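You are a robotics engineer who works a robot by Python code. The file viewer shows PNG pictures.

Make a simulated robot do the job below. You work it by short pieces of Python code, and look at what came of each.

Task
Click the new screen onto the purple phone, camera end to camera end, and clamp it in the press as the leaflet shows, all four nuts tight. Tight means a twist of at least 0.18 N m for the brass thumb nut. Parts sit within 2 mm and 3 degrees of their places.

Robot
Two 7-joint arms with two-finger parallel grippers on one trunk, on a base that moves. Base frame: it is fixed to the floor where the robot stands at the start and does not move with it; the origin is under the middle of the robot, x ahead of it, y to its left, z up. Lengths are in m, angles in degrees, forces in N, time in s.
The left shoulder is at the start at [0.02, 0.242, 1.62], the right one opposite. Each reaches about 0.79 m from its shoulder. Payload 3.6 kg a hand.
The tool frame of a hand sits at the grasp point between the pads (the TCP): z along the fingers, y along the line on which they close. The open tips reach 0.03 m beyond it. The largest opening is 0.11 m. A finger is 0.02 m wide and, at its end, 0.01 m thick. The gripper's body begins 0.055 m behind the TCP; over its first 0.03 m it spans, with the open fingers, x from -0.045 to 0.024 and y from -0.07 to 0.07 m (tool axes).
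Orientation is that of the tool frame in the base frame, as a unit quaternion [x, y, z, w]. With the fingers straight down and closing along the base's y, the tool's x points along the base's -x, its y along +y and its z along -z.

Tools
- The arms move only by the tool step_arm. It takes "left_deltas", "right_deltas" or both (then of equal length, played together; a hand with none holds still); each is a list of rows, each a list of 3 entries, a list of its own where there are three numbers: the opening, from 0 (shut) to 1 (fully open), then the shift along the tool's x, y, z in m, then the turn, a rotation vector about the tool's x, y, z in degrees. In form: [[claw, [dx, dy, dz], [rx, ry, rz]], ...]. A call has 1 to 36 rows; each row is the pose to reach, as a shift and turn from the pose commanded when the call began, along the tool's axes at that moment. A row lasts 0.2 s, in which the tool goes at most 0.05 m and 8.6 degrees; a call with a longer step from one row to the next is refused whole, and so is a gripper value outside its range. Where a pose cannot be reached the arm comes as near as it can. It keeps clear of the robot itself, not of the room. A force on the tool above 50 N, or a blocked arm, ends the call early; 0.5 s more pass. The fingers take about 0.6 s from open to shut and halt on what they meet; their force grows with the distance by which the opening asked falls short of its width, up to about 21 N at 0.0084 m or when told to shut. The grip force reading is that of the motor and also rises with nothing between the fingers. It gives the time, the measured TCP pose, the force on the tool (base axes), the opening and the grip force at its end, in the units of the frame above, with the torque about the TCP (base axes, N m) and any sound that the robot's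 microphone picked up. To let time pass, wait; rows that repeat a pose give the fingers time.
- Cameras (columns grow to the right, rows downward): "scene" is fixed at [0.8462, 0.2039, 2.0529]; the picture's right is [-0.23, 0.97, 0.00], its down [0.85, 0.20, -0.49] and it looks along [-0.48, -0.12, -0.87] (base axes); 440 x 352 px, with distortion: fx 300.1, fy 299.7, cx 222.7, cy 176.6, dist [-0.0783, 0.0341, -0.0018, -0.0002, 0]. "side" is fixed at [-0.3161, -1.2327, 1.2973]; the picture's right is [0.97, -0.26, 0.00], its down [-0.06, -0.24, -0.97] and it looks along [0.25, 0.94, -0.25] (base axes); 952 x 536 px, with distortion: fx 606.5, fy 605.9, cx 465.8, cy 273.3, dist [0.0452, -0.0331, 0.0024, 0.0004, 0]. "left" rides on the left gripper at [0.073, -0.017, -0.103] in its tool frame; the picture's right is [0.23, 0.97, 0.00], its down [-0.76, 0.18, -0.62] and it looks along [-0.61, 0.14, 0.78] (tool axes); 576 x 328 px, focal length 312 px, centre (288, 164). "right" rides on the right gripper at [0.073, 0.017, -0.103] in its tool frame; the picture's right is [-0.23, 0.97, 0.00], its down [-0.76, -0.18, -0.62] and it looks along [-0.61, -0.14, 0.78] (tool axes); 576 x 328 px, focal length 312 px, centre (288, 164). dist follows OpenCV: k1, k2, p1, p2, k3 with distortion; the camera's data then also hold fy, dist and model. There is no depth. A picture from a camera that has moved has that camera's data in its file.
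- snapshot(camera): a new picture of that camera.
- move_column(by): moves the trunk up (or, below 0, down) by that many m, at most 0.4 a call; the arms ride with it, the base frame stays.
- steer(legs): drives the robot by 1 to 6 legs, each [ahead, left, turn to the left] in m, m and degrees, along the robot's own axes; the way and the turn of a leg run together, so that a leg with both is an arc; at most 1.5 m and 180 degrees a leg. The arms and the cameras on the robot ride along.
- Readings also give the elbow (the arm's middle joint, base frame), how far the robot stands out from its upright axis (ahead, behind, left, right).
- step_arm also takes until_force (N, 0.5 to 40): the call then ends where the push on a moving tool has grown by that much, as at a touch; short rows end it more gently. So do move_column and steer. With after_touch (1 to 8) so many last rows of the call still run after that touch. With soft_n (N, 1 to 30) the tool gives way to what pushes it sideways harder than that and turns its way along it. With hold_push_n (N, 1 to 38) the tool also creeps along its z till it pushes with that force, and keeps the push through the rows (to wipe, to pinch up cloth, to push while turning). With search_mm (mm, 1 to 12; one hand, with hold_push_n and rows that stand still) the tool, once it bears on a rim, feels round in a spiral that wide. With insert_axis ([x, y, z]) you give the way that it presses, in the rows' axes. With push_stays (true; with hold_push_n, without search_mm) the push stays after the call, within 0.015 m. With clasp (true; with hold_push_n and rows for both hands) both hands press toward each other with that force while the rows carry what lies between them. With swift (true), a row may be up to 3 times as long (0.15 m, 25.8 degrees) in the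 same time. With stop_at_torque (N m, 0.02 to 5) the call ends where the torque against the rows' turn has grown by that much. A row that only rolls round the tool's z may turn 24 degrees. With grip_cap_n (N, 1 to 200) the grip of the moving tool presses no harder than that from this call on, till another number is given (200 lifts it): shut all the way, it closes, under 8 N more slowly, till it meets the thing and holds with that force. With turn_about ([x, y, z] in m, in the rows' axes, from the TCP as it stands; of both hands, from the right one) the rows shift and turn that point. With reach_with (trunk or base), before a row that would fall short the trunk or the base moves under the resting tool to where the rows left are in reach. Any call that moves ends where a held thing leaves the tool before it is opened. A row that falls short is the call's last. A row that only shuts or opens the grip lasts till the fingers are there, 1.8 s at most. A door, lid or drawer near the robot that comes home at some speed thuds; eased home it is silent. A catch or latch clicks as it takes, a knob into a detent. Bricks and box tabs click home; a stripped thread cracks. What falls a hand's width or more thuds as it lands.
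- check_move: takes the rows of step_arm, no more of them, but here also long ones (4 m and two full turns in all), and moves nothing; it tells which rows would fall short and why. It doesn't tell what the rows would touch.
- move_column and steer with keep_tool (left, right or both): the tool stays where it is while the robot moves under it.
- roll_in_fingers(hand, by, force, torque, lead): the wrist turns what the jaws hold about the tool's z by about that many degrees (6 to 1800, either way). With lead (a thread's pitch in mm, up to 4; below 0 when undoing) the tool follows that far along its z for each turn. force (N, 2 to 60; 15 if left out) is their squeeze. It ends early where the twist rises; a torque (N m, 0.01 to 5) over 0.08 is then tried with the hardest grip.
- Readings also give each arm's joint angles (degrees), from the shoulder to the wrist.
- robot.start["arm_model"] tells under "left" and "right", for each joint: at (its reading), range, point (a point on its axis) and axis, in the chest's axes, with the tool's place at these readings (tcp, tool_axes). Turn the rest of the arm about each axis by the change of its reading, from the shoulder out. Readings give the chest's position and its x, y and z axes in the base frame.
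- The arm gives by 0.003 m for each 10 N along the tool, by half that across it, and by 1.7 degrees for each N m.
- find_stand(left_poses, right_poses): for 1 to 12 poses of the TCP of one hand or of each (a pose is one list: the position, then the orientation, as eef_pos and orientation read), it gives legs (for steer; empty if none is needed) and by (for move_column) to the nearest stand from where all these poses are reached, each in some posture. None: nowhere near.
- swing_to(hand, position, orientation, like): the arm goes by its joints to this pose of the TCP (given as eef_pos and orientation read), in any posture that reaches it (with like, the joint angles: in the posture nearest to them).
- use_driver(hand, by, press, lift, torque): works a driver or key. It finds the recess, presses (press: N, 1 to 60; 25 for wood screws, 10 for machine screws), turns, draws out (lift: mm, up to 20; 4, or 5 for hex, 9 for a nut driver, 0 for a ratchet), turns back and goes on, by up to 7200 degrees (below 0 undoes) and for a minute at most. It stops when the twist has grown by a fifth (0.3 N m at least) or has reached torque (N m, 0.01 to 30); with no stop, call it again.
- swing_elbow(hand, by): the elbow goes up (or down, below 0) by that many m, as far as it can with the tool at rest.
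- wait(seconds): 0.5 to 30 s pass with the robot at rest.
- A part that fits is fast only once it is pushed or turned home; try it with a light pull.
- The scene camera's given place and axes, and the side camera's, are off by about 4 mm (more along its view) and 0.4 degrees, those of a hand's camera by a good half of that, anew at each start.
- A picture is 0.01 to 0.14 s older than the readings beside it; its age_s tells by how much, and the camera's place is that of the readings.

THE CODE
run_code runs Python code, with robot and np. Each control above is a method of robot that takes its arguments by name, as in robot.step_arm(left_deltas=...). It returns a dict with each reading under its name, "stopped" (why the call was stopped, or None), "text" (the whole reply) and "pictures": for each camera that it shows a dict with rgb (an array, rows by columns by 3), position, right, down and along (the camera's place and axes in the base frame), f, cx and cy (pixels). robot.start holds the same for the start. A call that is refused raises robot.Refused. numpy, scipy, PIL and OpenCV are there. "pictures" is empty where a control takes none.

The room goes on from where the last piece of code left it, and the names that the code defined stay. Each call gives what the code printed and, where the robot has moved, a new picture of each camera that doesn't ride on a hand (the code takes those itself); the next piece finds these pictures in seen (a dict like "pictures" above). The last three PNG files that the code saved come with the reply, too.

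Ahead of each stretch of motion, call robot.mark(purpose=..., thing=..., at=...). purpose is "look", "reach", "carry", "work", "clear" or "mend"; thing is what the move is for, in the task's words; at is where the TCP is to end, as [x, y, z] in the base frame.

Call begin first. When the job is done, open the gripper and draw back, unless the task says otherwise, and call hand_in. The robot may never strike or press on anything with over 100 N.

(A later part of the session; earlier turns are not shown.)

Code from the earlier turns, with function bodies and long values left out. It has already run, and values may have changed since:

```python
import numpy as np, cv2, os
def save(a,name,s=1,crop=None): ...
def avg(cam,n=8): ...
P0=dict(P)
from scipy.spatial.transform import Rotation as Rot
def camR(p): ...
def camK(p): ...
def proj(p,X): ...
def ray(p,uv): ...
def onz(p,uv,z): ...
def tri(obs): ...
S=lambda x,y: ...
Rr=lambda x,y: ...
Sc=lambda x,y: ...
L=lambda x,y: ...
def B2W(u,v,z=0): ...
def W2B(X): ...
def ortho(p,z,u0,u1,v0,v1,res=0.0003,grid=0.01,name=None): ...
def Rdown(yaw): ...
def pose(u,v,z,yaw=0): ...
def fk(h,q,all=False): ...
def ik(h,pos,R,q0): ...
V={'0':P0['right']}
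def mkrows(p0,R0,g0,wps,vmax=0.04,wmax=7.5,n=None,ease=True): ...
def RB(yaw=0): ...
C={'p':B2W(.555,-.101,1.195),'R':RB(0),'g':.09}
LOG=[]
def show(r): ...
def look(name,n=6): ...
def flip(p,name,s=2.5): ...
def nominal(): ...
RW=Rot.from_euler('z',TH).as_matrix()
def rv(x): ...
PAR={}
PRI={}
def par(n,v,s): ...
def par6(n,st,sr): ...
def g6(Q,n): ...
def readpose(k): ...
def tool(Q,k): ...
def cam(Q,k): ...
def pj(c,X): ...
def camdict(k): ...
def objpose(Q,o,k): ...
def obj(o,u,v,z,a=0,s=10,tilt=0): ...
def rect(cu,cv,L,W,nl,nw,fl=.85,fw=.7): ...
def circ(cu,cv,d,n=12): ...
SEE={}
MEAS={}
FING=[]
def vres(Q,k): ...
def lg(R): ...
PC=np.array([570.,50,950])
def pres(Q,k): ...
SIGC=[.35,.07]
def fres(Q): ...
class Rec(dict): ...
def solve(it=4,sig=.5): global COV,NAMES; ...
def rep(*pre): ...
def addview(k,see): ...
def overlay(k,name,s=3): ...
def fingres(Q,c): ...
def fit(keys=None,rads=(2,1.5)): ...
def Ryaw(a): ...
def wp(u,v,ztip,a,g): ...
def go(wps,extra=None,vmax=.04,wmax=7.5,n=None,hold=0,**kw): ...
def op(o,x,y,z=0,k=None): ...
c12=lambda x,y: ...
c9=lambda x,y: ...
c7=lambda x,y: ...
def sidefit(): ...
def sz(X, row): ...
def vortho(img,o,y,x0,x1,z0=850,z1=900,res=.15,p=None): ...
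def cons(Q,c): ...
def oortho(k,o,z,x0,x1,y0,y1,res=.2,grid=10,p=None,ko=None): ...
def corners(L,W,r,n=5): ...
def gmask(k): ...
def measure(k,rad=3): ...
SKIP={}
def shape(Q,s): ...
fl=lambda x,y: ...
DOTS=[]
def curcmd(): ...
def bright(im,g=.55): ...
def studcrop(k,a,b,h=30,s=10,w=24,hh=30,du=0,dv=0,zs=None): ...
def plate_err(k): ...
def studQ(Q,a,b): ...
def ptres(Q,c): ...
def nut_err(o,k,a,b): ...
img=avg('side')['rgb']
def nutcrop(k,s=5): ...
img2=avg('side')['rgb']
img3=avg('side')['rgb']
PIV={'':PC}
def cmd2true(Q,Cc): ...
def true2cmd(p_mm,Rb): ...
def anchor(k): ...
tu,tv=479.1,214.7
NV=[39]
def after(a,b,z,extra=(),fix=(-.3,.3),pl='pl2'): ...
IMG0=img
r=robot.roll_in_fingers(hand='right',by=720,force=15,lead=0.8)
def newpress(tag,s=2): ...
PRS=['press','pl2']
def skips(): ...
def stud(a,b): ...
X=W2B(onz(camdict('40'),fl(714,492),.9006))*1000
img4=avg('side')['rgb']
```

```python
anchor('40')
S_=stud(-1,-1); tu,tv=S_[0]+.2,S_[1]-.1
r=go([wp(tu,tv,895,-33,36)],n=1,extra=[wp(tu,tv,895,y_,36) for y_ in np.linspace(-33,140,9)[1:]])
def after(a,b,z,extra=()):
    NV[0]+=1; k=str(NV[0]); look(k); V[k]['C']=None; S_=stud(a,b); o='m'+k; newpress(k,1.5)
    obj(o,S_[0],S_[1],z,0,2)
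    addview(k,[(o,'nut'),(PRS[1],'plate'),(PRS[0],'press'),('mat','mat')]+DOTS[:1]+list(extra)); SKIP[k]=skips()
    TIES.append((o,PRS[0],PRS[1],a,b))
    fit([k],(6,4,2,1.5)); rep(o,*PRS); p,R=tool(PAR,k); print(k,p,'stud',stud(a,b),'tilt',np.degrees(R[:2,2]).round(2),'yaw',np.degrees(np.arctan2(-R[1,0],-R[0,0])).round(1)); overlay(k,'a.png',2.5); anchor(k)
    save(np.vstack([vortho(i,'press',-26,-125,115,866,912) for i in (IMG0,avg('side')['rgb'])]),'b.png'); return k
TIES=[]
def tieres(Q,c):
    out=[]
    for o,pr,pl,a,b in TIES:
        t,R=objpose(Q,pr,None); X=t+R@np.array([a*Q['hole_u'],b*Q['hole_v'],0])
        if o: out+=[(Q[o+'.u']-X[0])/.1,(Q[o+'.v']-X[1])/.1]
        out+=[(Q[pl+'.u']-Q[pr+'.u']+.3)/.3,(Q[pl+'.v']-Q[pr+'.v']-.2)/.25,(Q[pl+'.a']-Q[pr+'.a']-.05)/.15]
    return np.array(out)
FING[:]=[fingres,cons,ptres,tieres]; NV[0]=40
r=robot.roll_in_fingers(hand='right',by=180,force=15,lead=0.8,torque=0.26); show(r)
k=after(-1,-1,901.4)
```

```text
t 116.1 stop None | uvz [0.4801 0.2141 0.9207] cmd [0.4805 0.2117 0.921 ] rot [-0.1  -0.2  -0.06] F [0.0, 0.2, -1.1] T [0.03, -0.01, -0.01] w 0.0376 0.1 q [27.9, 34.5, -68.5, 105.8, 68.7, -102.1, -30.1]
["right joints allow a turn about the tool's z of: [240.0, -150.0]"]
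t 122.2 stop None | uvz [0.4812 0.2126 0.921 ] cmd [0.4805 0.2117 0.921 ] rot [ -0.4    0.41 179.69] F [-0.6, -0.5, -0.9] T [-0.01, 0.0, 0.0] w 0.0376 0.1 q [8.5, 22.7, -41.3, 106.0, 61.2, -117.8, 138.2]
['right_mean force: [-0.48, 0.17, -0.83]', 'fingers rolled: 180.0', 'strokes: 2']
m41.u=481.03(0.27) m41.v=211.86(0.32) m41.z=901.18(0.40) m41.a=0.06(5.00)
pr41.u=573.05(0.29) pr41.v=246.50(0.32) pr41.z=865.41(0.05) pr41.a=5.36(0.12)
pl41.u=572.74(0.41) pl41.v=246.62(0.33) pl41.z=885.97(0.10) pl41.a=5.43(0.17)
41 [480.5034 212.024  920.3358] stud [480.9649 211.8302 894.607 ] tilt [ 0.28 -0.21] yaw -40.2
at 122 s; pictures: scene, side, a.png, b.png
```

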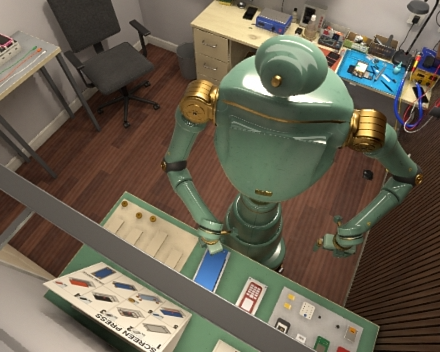

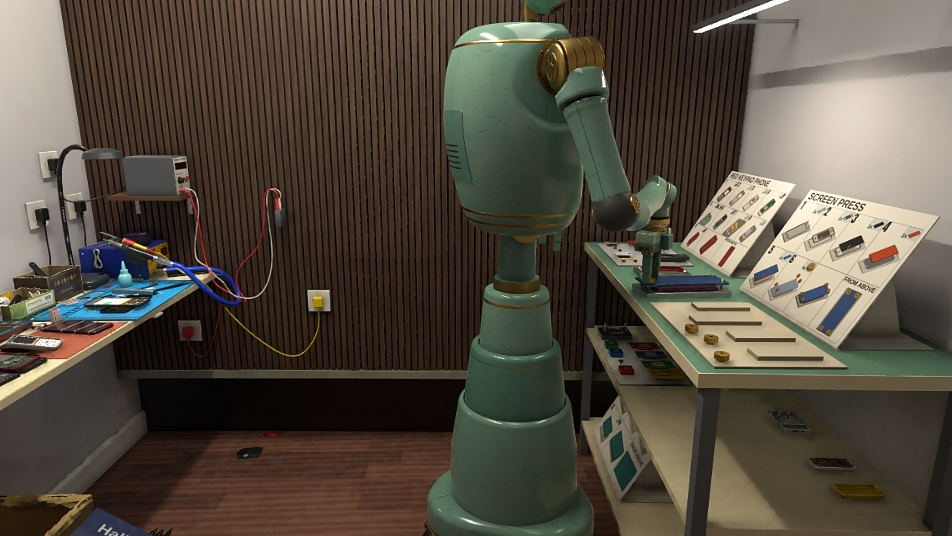

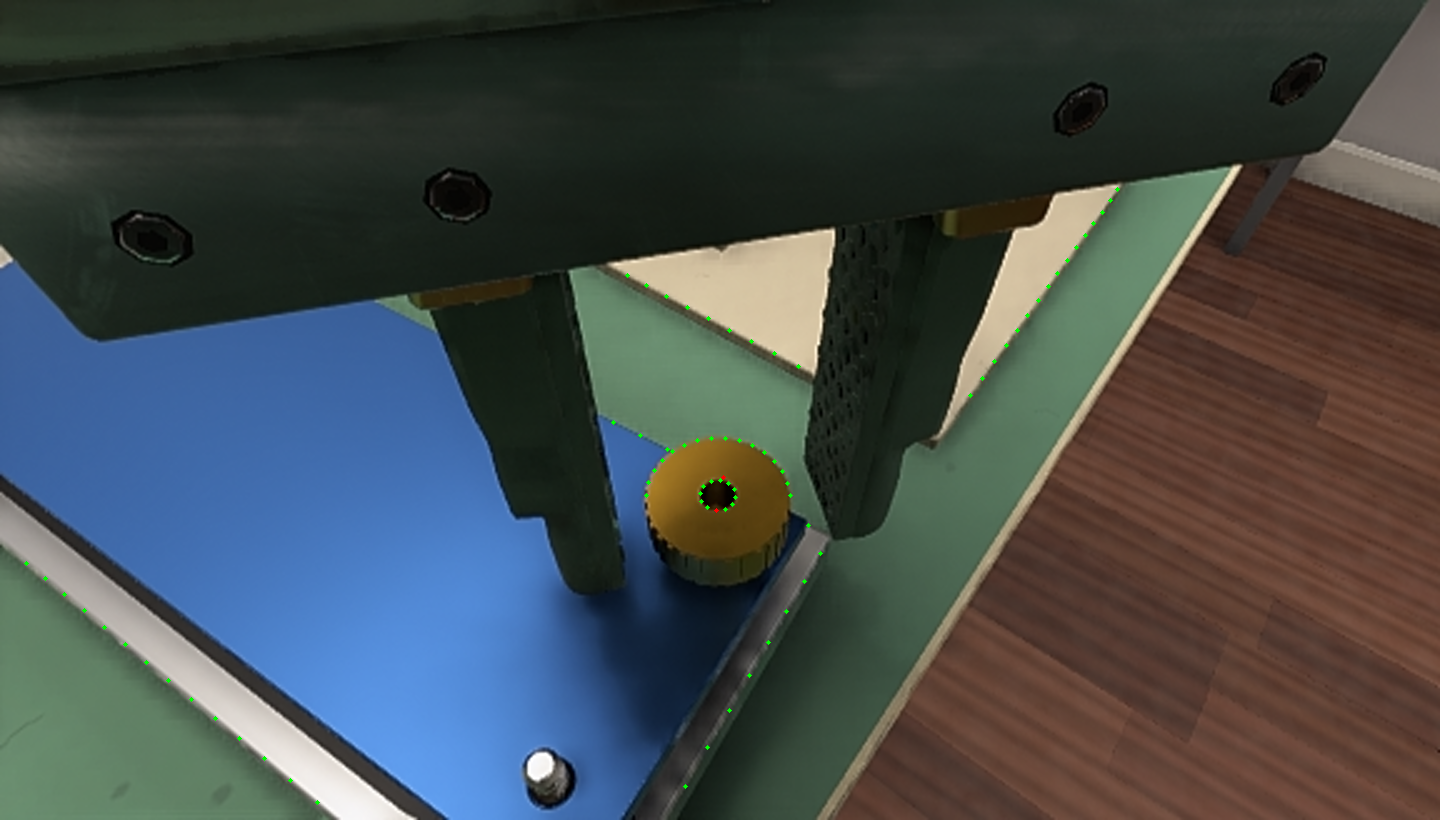

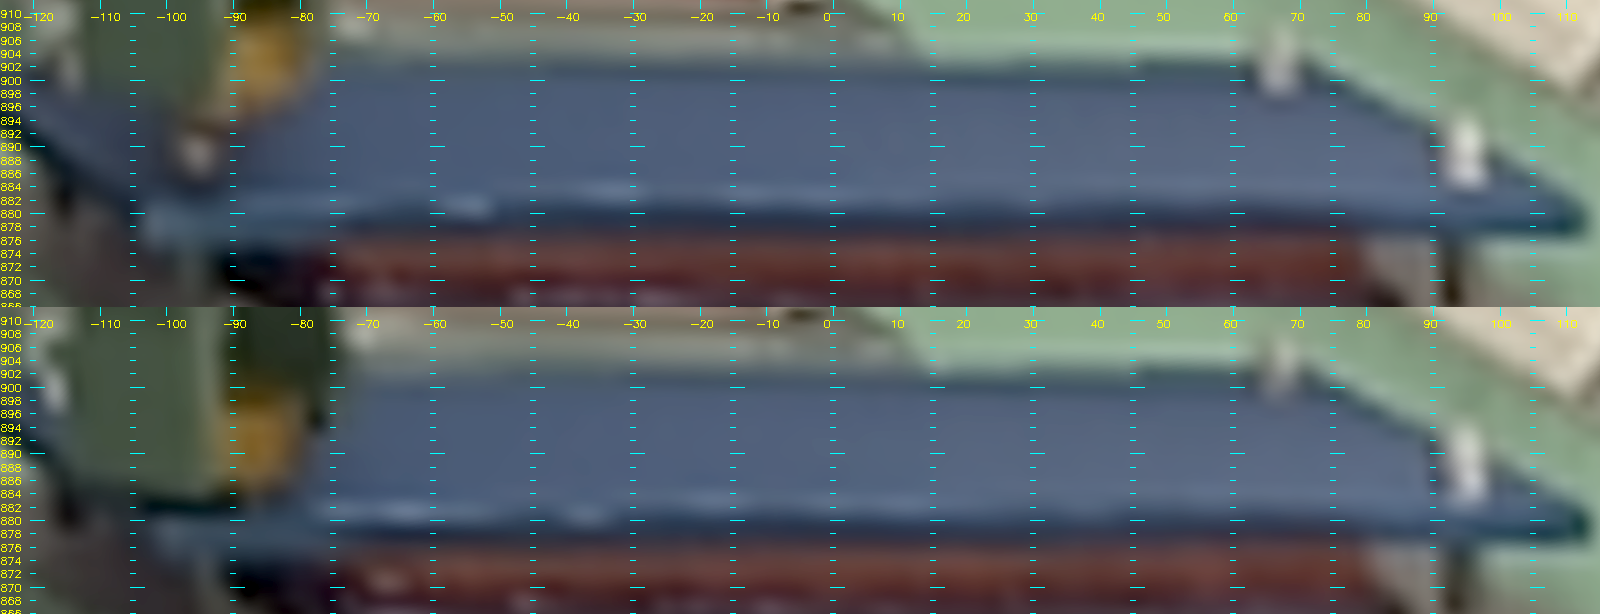

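```python
def stroke(tu,tv,z,y0,y1,step=20,cap=12,tq=.12,back=True):
    if back:
        yc=curcmd()[3]; yc=(yc-y1+90)%360+y1-90
        ys=np.linspace(yc+6,y0,int(np.ceil((y0-yc-6)/23))+1)
        go([wp(tu,tv,z,ys[0],35)],n=1,extra=[wp(tu,tv,z,y_,35) for y_ in ys[1:]]+[wp(tu,tv,z,y0,0)],grip_cap_n=cap)
    ys=np.linspace(y0,y1,int(np.ceil((y0-y1)/step))+1)[1:]
    return go([wp(tu,tv,z,ys[0],0)],n=1,extra=[wp(tu,tv,z,y_,0) for y_ in ys[1:]],stop_at_torque=tq)
S_=stud(-1,-1); tu,tv=S_[:2]
r=stroke(tu,tv,894.3,150,-30,step=15)
```

```text
t 125.4 stop None | uvz [0.4822 0.2113 0.9209] cmd [0.481  0.2118 0.9203] rot [0.15 0.06 0.15] F [2.3, 0.9, 0.7] T [0.0, 0.02, 0.01] w 0.0246 12.0 q [32.5, 36.4, -74.0, 106.0, 70.1, -98.1, -39.4]
["right joints allow a turn about the tool's z of: [250.0, -140.0]"]
t 128.2 stop None | uvz [0.4807 0.2119 0.9209] cmd [0.481  0.2118 0.9203] rot [ 0.09  0.21 -0.32] F [-2.4, 1.7, 1.5] T [0.0, 0.01, 0.01] w 0.0236 12.4 q [10.8, 24.7, -44.3, 105.6, 63.3, -115.9, 129.7]
["right joints allow a turn about the tool's z of: [70.0, -320.0]", 'heard: pop']
at 128 s; pictures: scene, side
```

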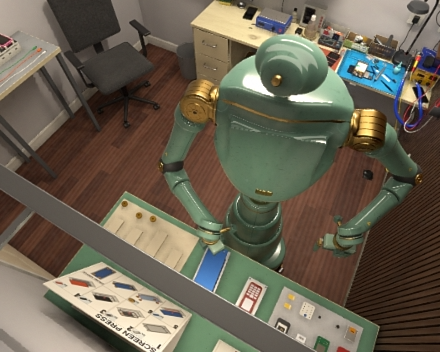

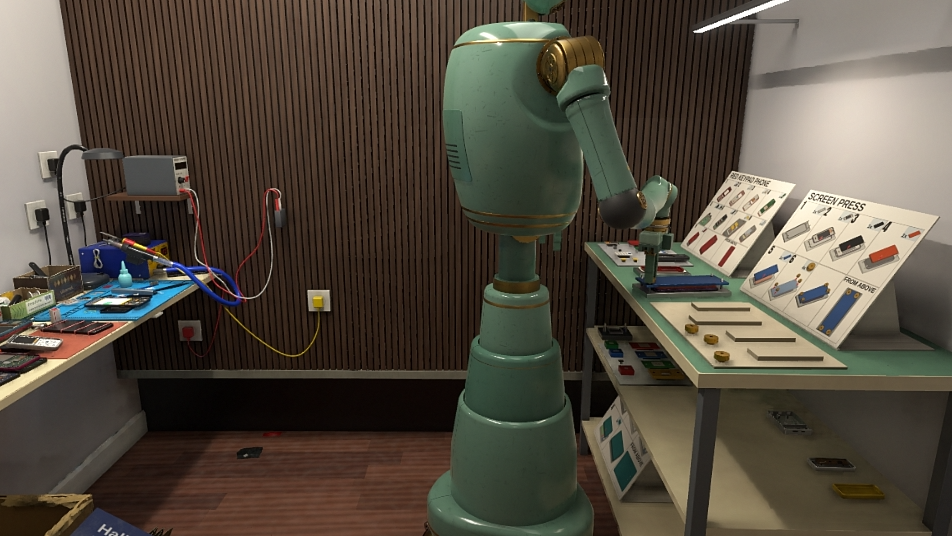

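```python
img5=avg('side')['rgb']
save(np.vstack([vortho(i,'press',-38,-125,115,860,912) for i in (IMG0,img5)]),'b.png')
look('42'); V['42']['C']=None; flip(V['42'],'a.png')
save(img5,'c.png',12,(625,255,745,305))
```

```text
at 128 s; pictures: b.png, a.png, c.png
```

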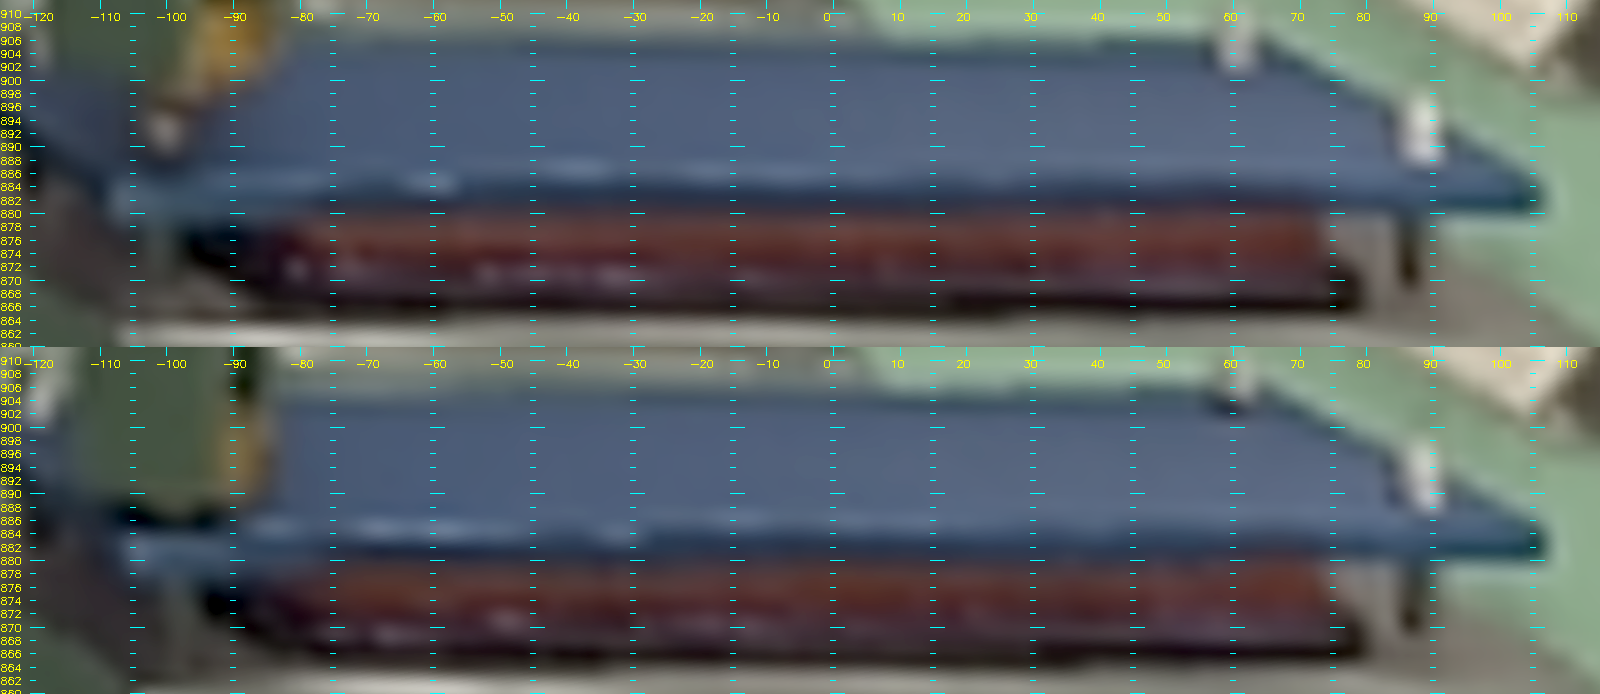

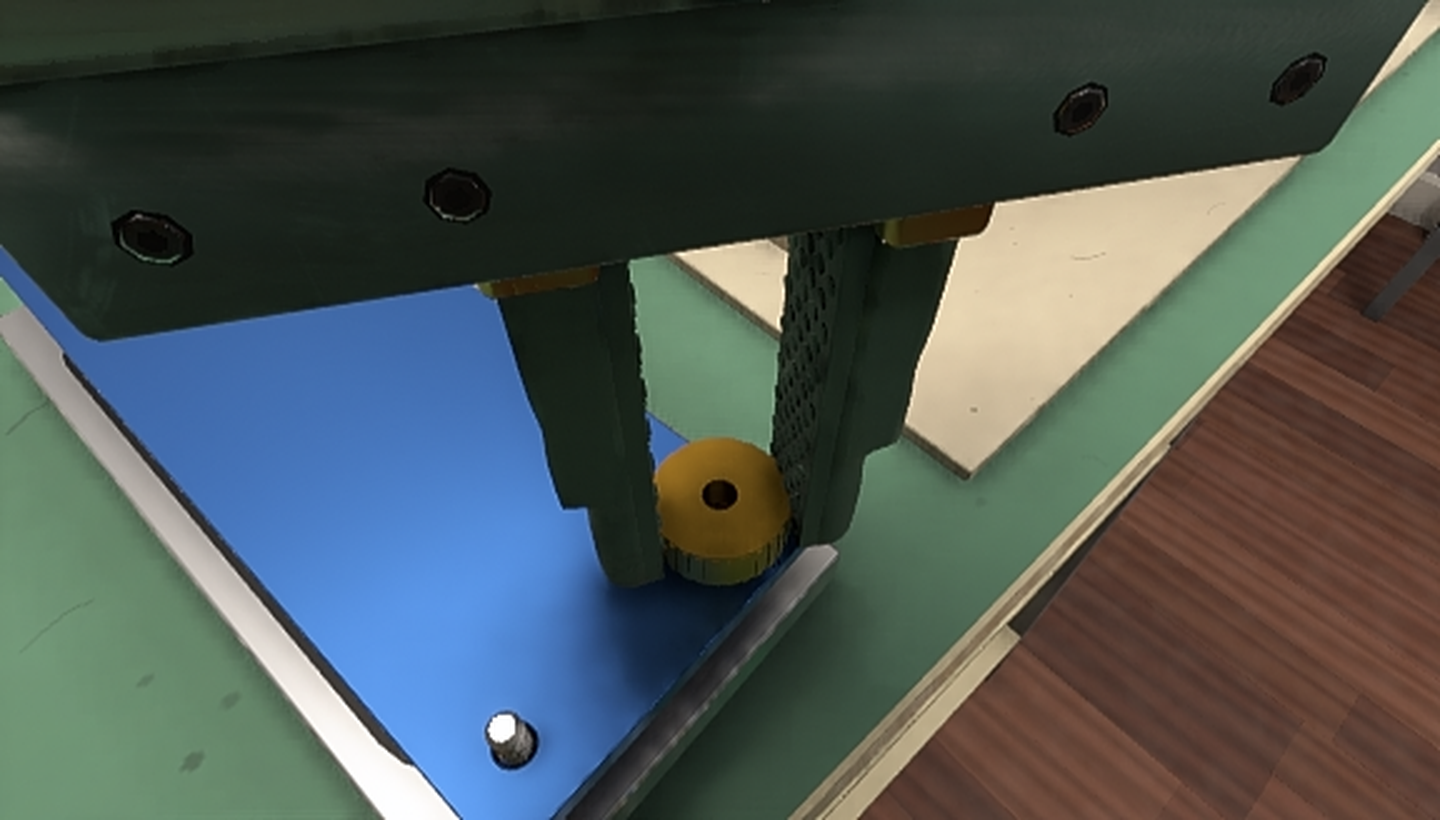

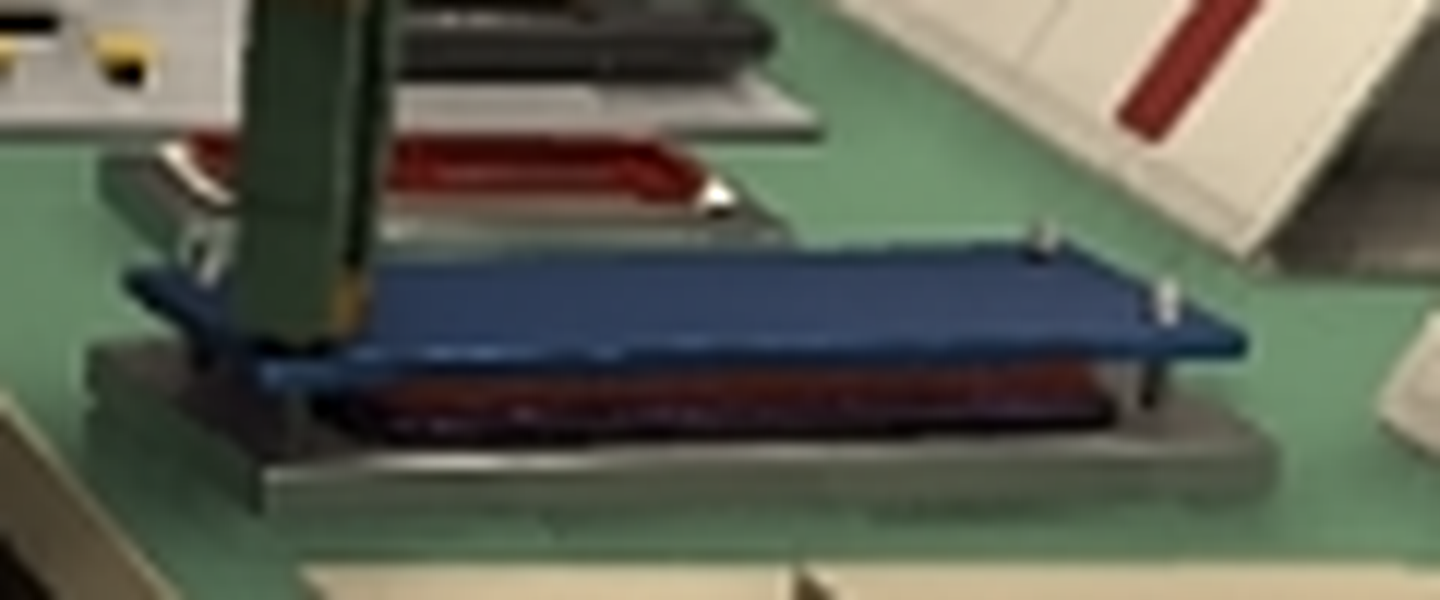

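```python
NV[0]=42; k='42'; S_=stud(-1,-1); newpress(k,1.5); obj('m42',S_[0],S_[1],901.5,0,2)
addview(k,[('m42','nut'),(PRS[1],'plate'),(PRS[0],'press'),('mat','mat')]); SKIP[k]=skips(); TIES.append(('m42',PRS[0],PRS[1],-1,-1))
TIES.append(('m40','pr40','pl40',-1,-1)); par('m38.u',479.7,2); par('m38.v',214.3,2); TIES.append(('m38','press','pl2',-1,-1))
fit(['38','39','40','41',k],(6,4,2,1.5)); rep('m38','m40','m41','m42','pr40','pr41','pr42','pl42','he'); 
for kk in ('38','39','40','41','42'): print(tool(PAR,kk)[0])
overlay(k,'a.png',2.5)
save(np.hstack([nutcrop(k) for k in ('37','40','41','42')]),'b.png')
save(bright(np.hstack([vortho(i,o,-26,-125,-65,870,915,res=.19) for i,o in ((IMG0,'press'),(img2,'press'),(img3,'press'),(img4,'pr40'),(img5,'pr42'))]),.8),'c.png')
```

```text
m38.u=479.68(0.17) m38.v=214.36(0.15) m38.z=903.73(0.27) m38.a=-1.44(4.65)
m40.u=480.58(0.26) m40.v=212.02(0.29) m40.z=901.50(0.36) m40.a=-0.00(5.00)
m41.u=480.99(0.26) m41.v=211.85(0.31) m41.z=901.29(0.39) m41.a=0.00(5.00)
m42.u=480.86(0.25) m42.v=211.62(0.30) m42.z=901.15(0.38) m42.a=0.17(5.00)
pr40.u=572.73(0.29) pr40.v=246.40(0.28) pr40.z=865.46(0.05) pr40.a=5.20(0.11)
pr41.u=573.05(0.28) pr41.v=246.49(0.31) pr41.z=865.41(0.05) pr41.a=5.36(0.12)
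pr42.u=572.91(0.26) pr42.v=246.42(0.29) pr42.z=865.39(0.05) pr42.a=5.44(0.07)
pl42.u=572.62(0.39) pl42.v=246.54(0.29) pl42.z=886.01(0.10) pl42.a=5.40(0.07)
he.x=0.39(0.11) he.rx=-0.03(0.02) he.y=0.35(0.10) he.ry=0.05(0.03) he.z=1.47(0.14) he.rz=0.21(0.04)
[480.4024 213.9176 922.2737]
[479.0006 214.4147 920.791 ]
[479.4395 211.9792 920.8445]
[480.4627 211.9879 920.3116]
[480.543  212.0497 920.5901]
at 128 s; pictures: a.png, b.png, c.png
```

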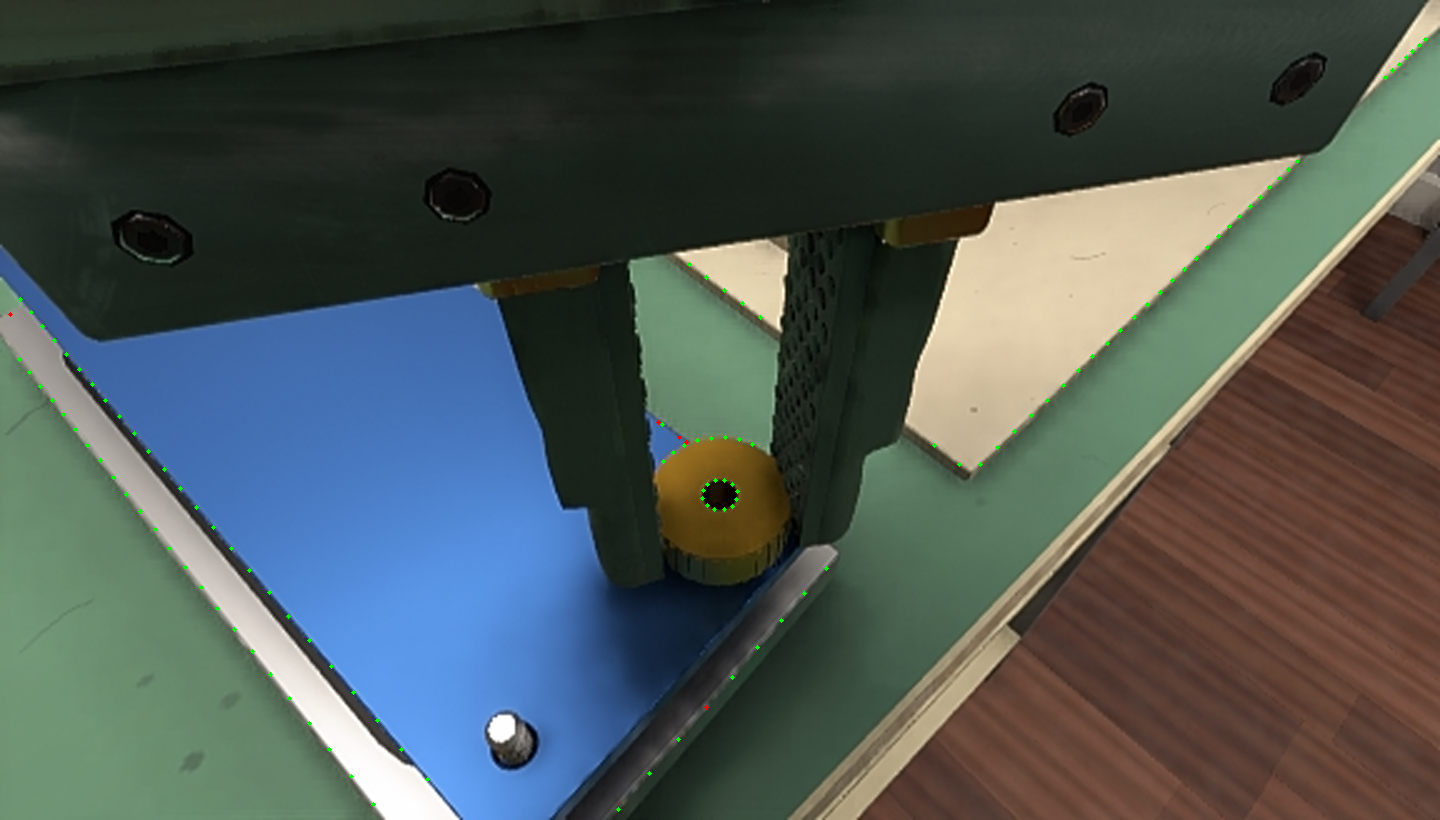

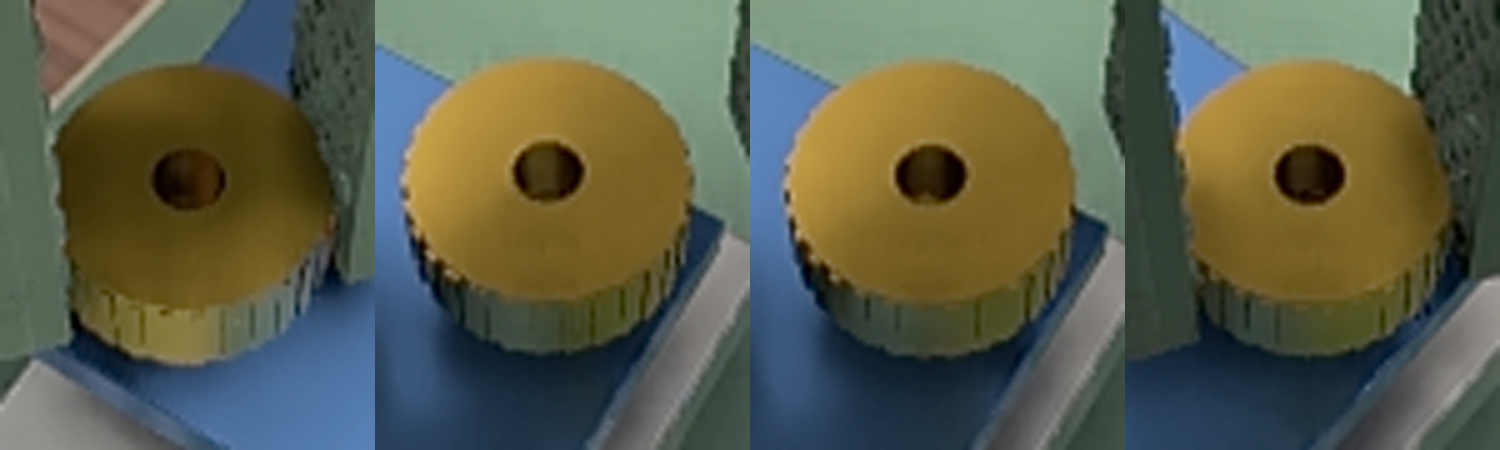

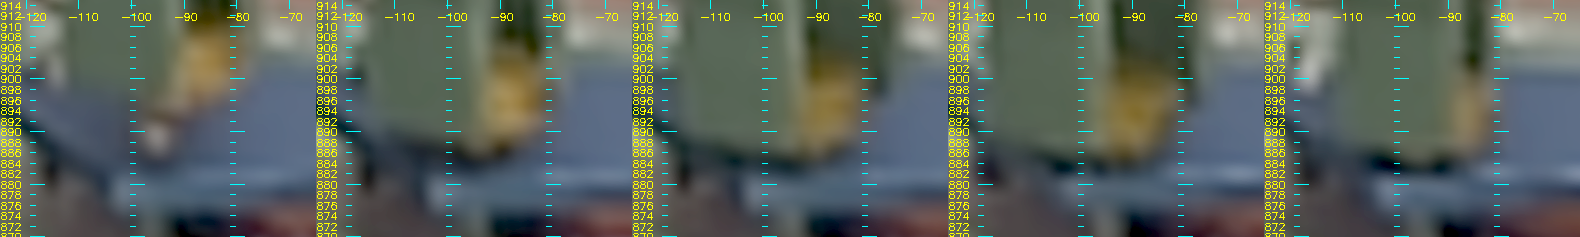

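```python
r=go([wp(tu-.3,tv+.2,896.2,-30,0)],n=1,hold=3)
k='43'; look(k); V[k]['C']=None; NV[0]=43;S_=stud(-1,-1); newpress(k,.3); obj('m43',S_[0],S_[1],901.5,0,2)
addview(k,[('m43','nut'),(PRS[1],'plate'),(PRS[0],'press'),('mat','mat')]); SKIP[k]=skips(); TIES.append(('m43',PRS[0],PRS[1],-1,-1))
fit([k],(5,3,2,1.5)); rep('m42','m43',*PRS); print(tool(PAR,'42')[0],tool(PAR,k)[0])
save(np.hstack([nutcrop(k) for k in ('42','43')]),'b.png'); overlay(k,'a.png',2.5)
```

```text
t 129.1 stop None | uvz [0.4807 0.2119 0.9209] cmd [0.4807 0.2121 0.9222] rot [ 0.34  0.24 -0.22] F [-0.7, 3.1, 0.2] T [0.03, 0.01, 0.03] w 0.0236 12.4 q [10.7, 24.8, -44.3, 105.7, 63.3, -116.0, 129.8]
['right_mean force: [-1.04, 2.61, 0.01]', "right joints allow a turn about the tool's z of: [70.0, -320.0]", 'heard: snap']
m42.u=480.88(0.23) m42.v=211.63(0.29) m42.z=901.17(0.38) m42.a=0.21(4.99)
m43.u=480.82(0.19) m43.v=211.55(0.21) m43.z=901.25(0.36) m43.a=0.07(5.00)
pr43.u=572.87(0.18) pr43.v=246.44(0.18) pr43.z=865.38(0.05) pr43.a=5.47(0.06)
pl43.u=572.61(0.23) pl43.v=246.51(0.18) pl43.z=885.98(0.10) pl43.a=5.43(0.06)
[480.55   212.0601 920.6046] [480.4931 211.8962 920.6613]
at 129 s; pictures: scene, side, b.png, a.png
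```

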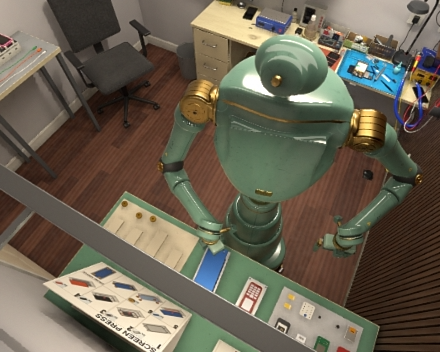

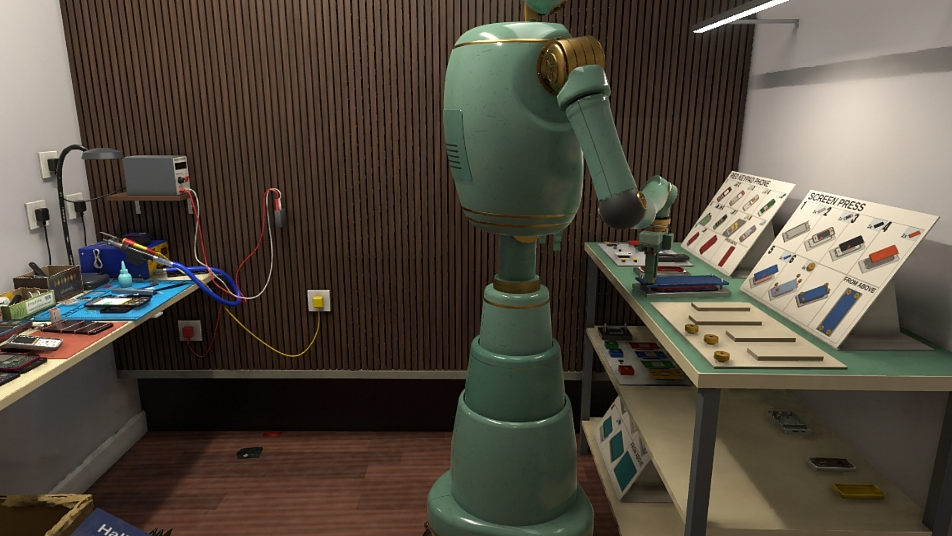

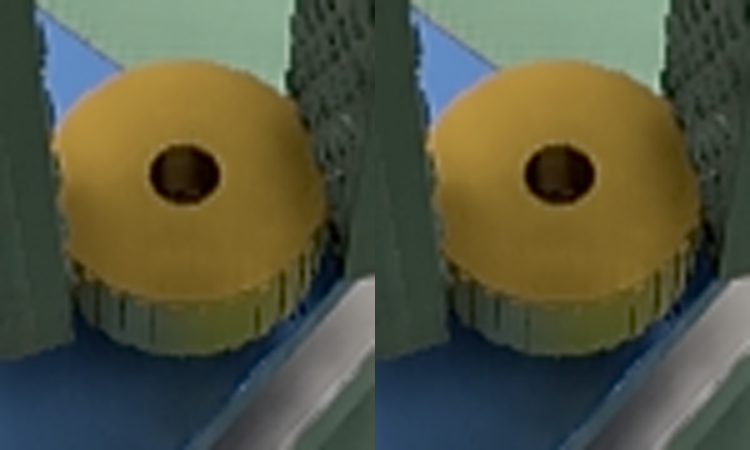

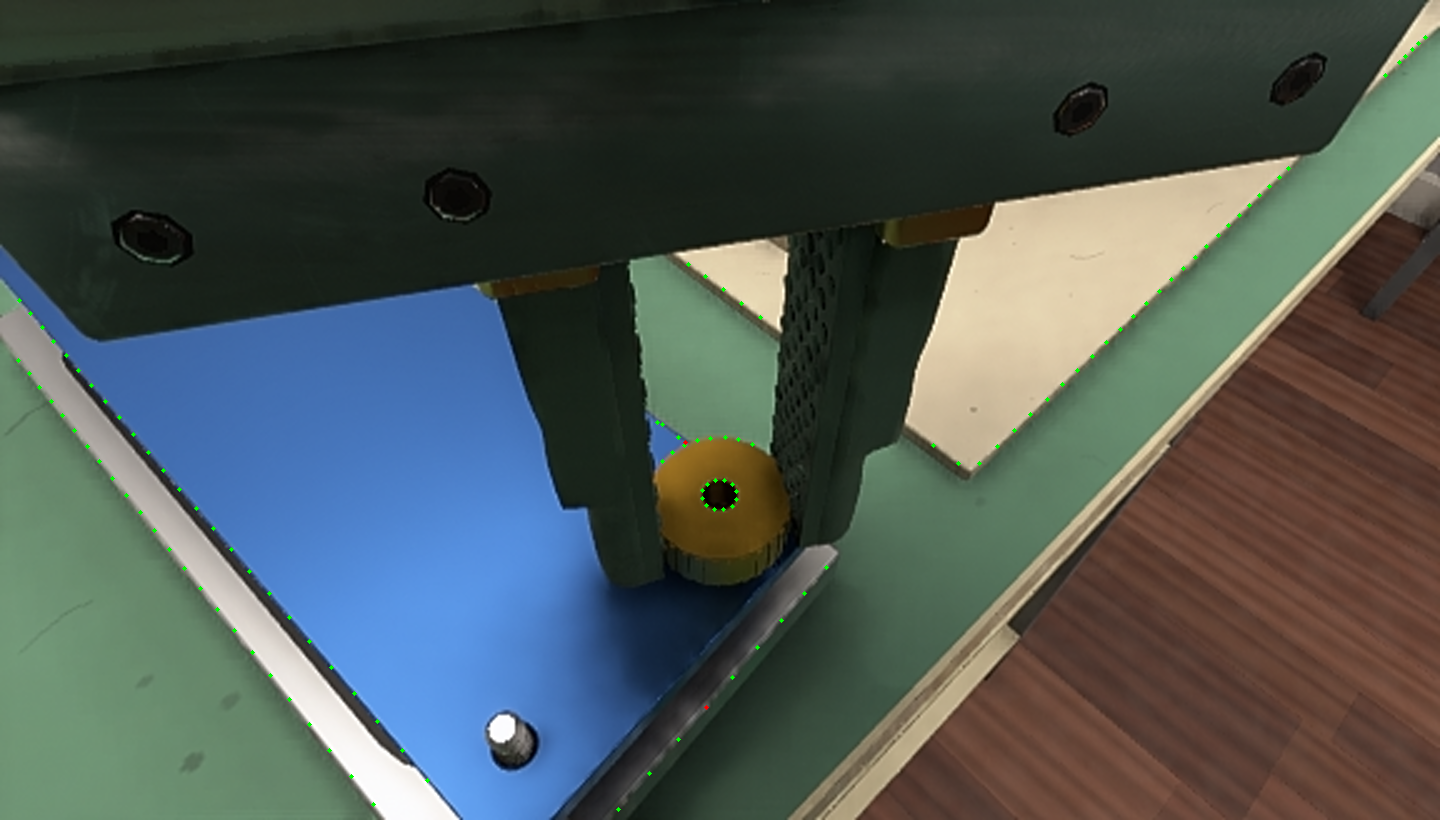

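```python
for i in (1,2,3,4): PRI['n%d.z'%i]=(872.7,.6)
PRI['Hn1.z']=(-18.2,.4); solve(2)
robot.mark(purpose='clear',thing='brass thumb nut',at=wp(tu,tv,912,-30,0)[0].tolist())
r=go([wp(tu,tv,895.5,-30,36)],n=1,extra=[wp(tu,tv,896,-30,38),wp(tu,tv,903,-27,38),wp(tu,tv,912,-21,38)],grip_cap_n=200)
def fetch(i,k,path):
    o='n%d'%i; nu,nv=PAR[o+'.u'],PAR[o+'.v']
    robot.mark(purpose='reach',thing='brass thumb nut',at=wp(nu,nv,866,90,0)[0].tolist())
    r=go(path(nu,nv),wmax=8.3)
    look(k); addview(k,[('n%d'%j,'nut') for j in range(i,5)]+[('mat','mat')]); fit([k],(6,4,2,1.5)); rep(o,'E'+C['seg']); print(tool(PAR,k)[0],cmd2true(PAR,C)[0]); overlay(k,'a.png',2.5)
fetch(2,'44',lambda nu,nv:[wp(nu,nv+30,908,78,38),wp(nu,nv,886,90,38)]); NV[0]=44
img6=avg('side')['rgb']; save(np.vstack([vortho(i,o,-26,-125,115,860,912) for i,o in ((IMG0,'press'),(img6,PRS[0]))]),'b.png')
```

```text
t 130.5 stop None | uvz [0.4821 0.2108 0.9388] cmd [0.481  0.2119 0.938 ] rot [ 0.22 -0.06 -0.08] F [0.4, -0.3, -0.6] T [0.02, 0.02, -0.01] w 0.0386 0.0 q [12.3, 26.3, -45.3, 109.0, 67.0, -119.3, 124.8]
["right joints allow a turn about the tool's z of: [70.0, -310.0]"]
t 133.9 stop None | uvz [ 0.4856 -0.0731  0.9123] cmd [ 0.4825 -0.0722  0.912 ] rot [-0.19  0.44  0.39] F [-0.2, -0.3, -0.7] T [0.03, 0.0, -0.04] w 0.0386 0.1 q [-0.6, 73.4, -45.9, 105.7, 70.7, -61.9, -24.3]
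["right joints allow a turn about the tool's z of: [200.0, -150.0]"]
n2.u=482.43(0.30) n2.v=-72.08(0.32) n2.z=872.72(0.32) n2.a=-0.04(5.00)
E41.x=0.55(0.45) E41.rx=-0.09(0.10) E41.y=-0.87(0.39) E41.ry=0.13(0.12) E41.z=-0.44(0.48) E41.rz=0.33(0.09)
[485.2803 -73.6164 911.812 ] [484.7056 -73.0395 912.0109]
at 134 s; pictures: scene, side, a.png, b.png
```

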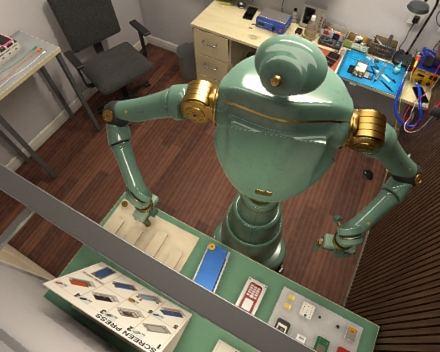

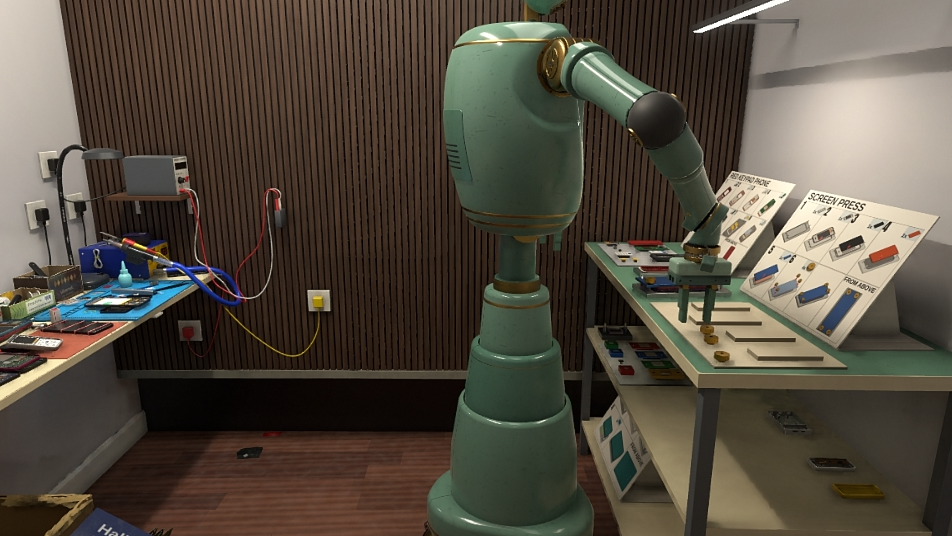

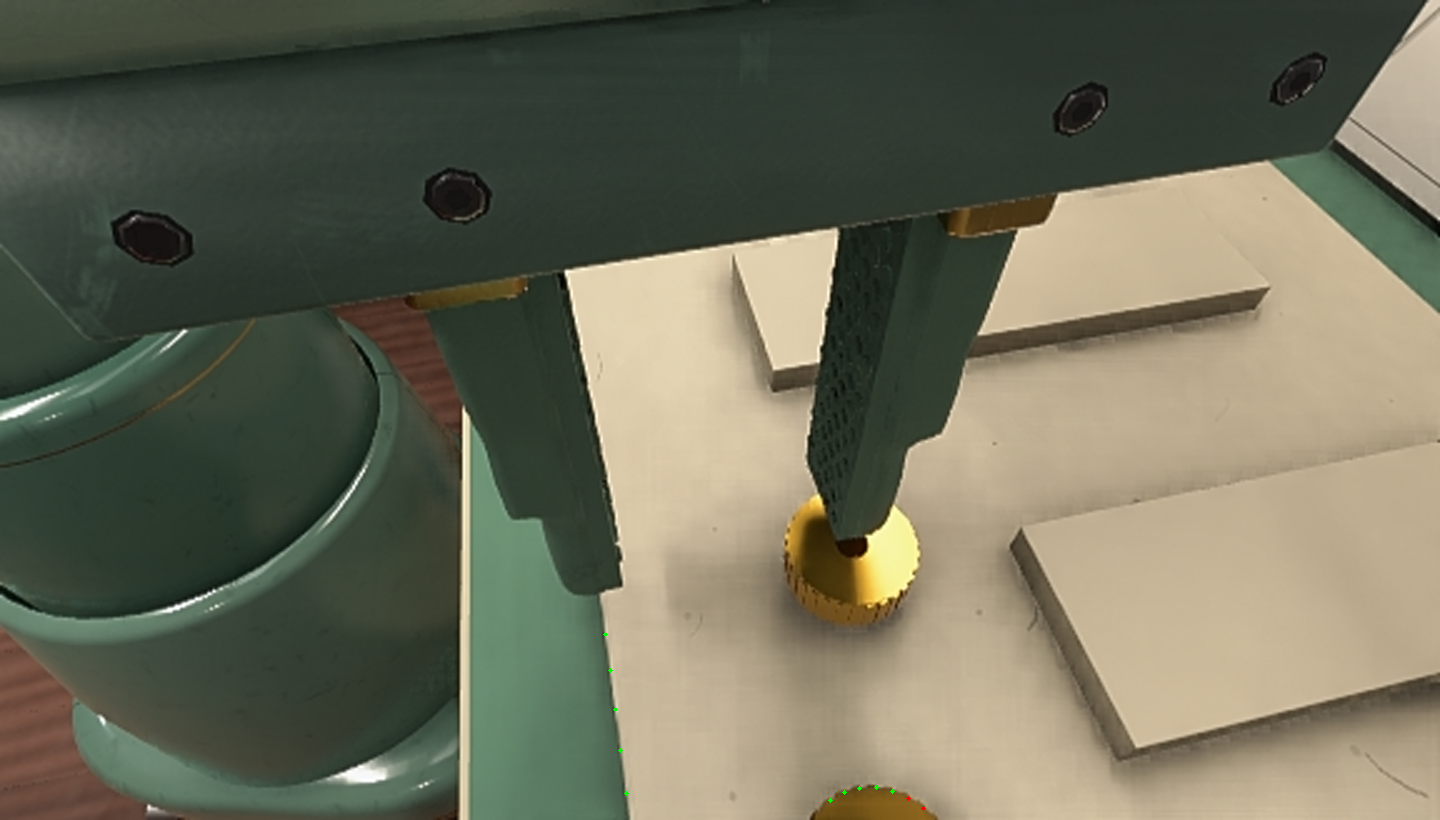

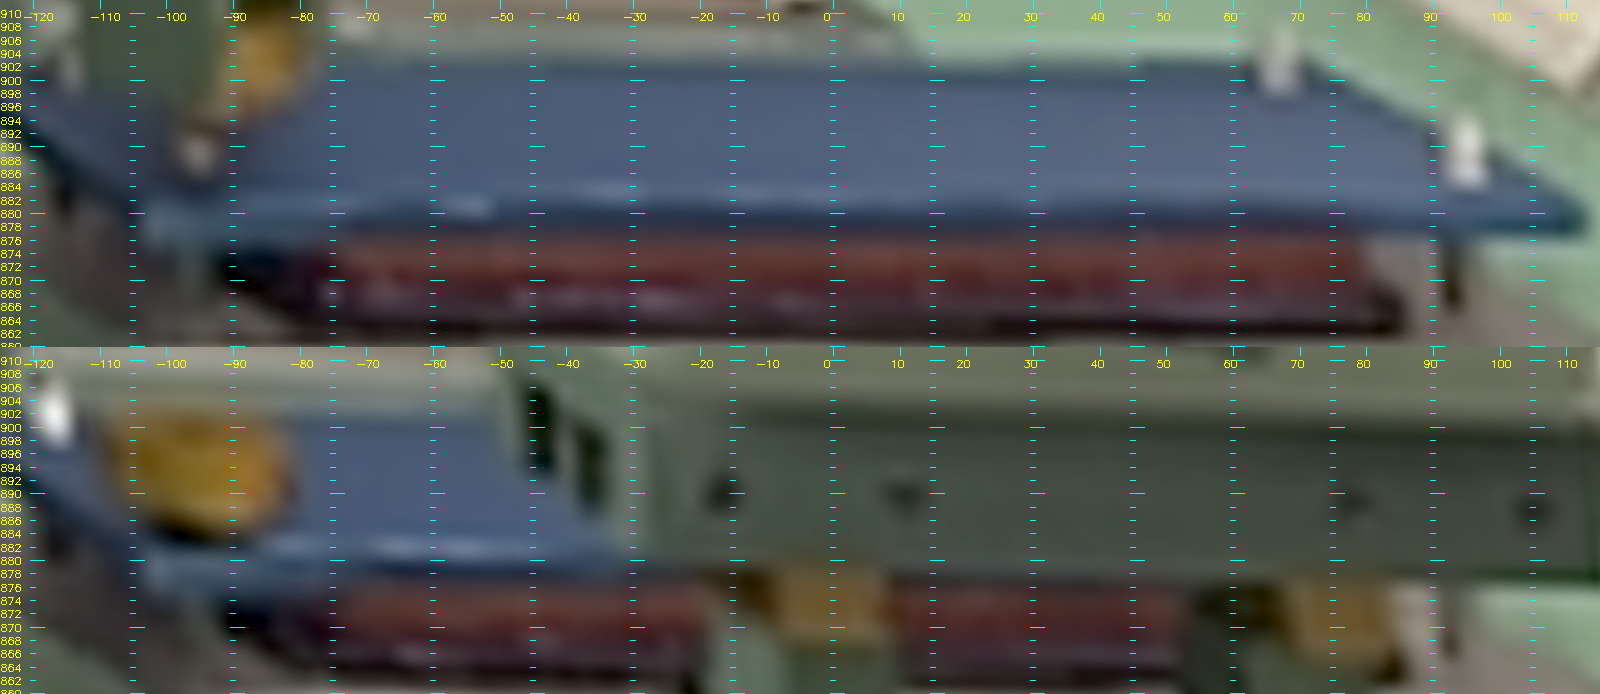

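```python
X=W2B(onz(camdict('44'),fl(852,546),.8727))*1000; print(X)
obj('n2b',*X,0,2); par('n2b.z',872.7,.2); SEE['44']=[('n2b','nut'),('n3','nut'),('mat','mat')]
fit(['44'],(6,4,2,1.5)); rep('n2b','n3','n4','mat'); print(tool(PAR,'44')[0],cmd2true(PAR,C)[0],pres(PAR,'44')); overlay('44','a.png',2.5)
print(LOG[-1][1]['text'])
save(np.vstack([img5[295:375,640:860],img6[295:375,640:860]]),'b.png',7)
sc2=avg('scene')['rgb']; save(np.hstack([P0['scene']['rgb'][170:310,90:250],sc2[170:310,90:250]]),'c.png',5)
```

```text
[511.3578 -78.9788 872.7   ]
n2b.u=511.52(0.27) n2b.v=-78.50(0.31) n2b.z=872.73(0.20) n2b.a=0.00(5.00)
n3.u=496.63(0.27) n3.v=-135.07(0.21) n3.z=872.70(0.32) n3.a=0.15(5.00)
n4.u=480.19(0.32) n4.v=-223.13(0.26) n4.z=872.70(0.29) n4.a=0.17(5.00)
mat.u=579.25(0.21) mat.v=-53.59(0.12) mat.z=857.57(0.16) mat.a=-0.59(0.04)
[485.2642 -73.587  911.6692] [484.6929 -73.0265 911.91  ] [ 0.5061 -1.4546 -0.1772  0.0131  0.2532 -0.7091  1.1426 -1.1209 -0.4815 -1.2145  0.6948  0.4513]
t: 133.9
left_eef_pos: [0.4349, 0.5483, 0.9184]
left_orientation: [-0.001, 1.0, 0.0, 0.0]
left_force: [-0.8, 0.2, 0.3]
left_torque: [0.0, 0.03, -0.03]
left_grip_width: 0.1097
left_grip_force: 0.1
left_joint angles: [-14.4, 49.9, -26.1, 119.0, 61.7, -94.1, 67.4]
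left_elbow: [0.2083, 0.7103, 1.1887]
right_eef_pos: [0.4528, -0.19, 0.9123]
right_orientation: [-0.617, 0.787, 0.001, -0.004]
right_force: [-0.2, -0.3, -0.7]
right_torque: [0.03, 0.0, -0.04]
right_grip_width: 0.0386
right_grip_force: 0.1
right_joint angles: [-0.6, 73.4, -45.9, 105.7, 70.7, -61.9, -24.3]
right_elbow: [0.2604, -0.2975, 1.2896]
right joints allow a turn about the tool's z of: [200.0, -150.0]
trunk travel left (down, up): [-0.513, 0.25]
robot x, y, heading: [0.2113, 0.2364, 0.3]
stands out: [0.297, 0.316, 0.551, 0.605]
chest position: [0.2223, 0.2379, 1.4003]
chest axes: [[0.9997, 0.0032, -0.0239], [-0.0032, 1.0, 0.0001], [0.0239, 0.0, 0.9997]]
at 134 s; pictures: a.png, b.png, c.png
```

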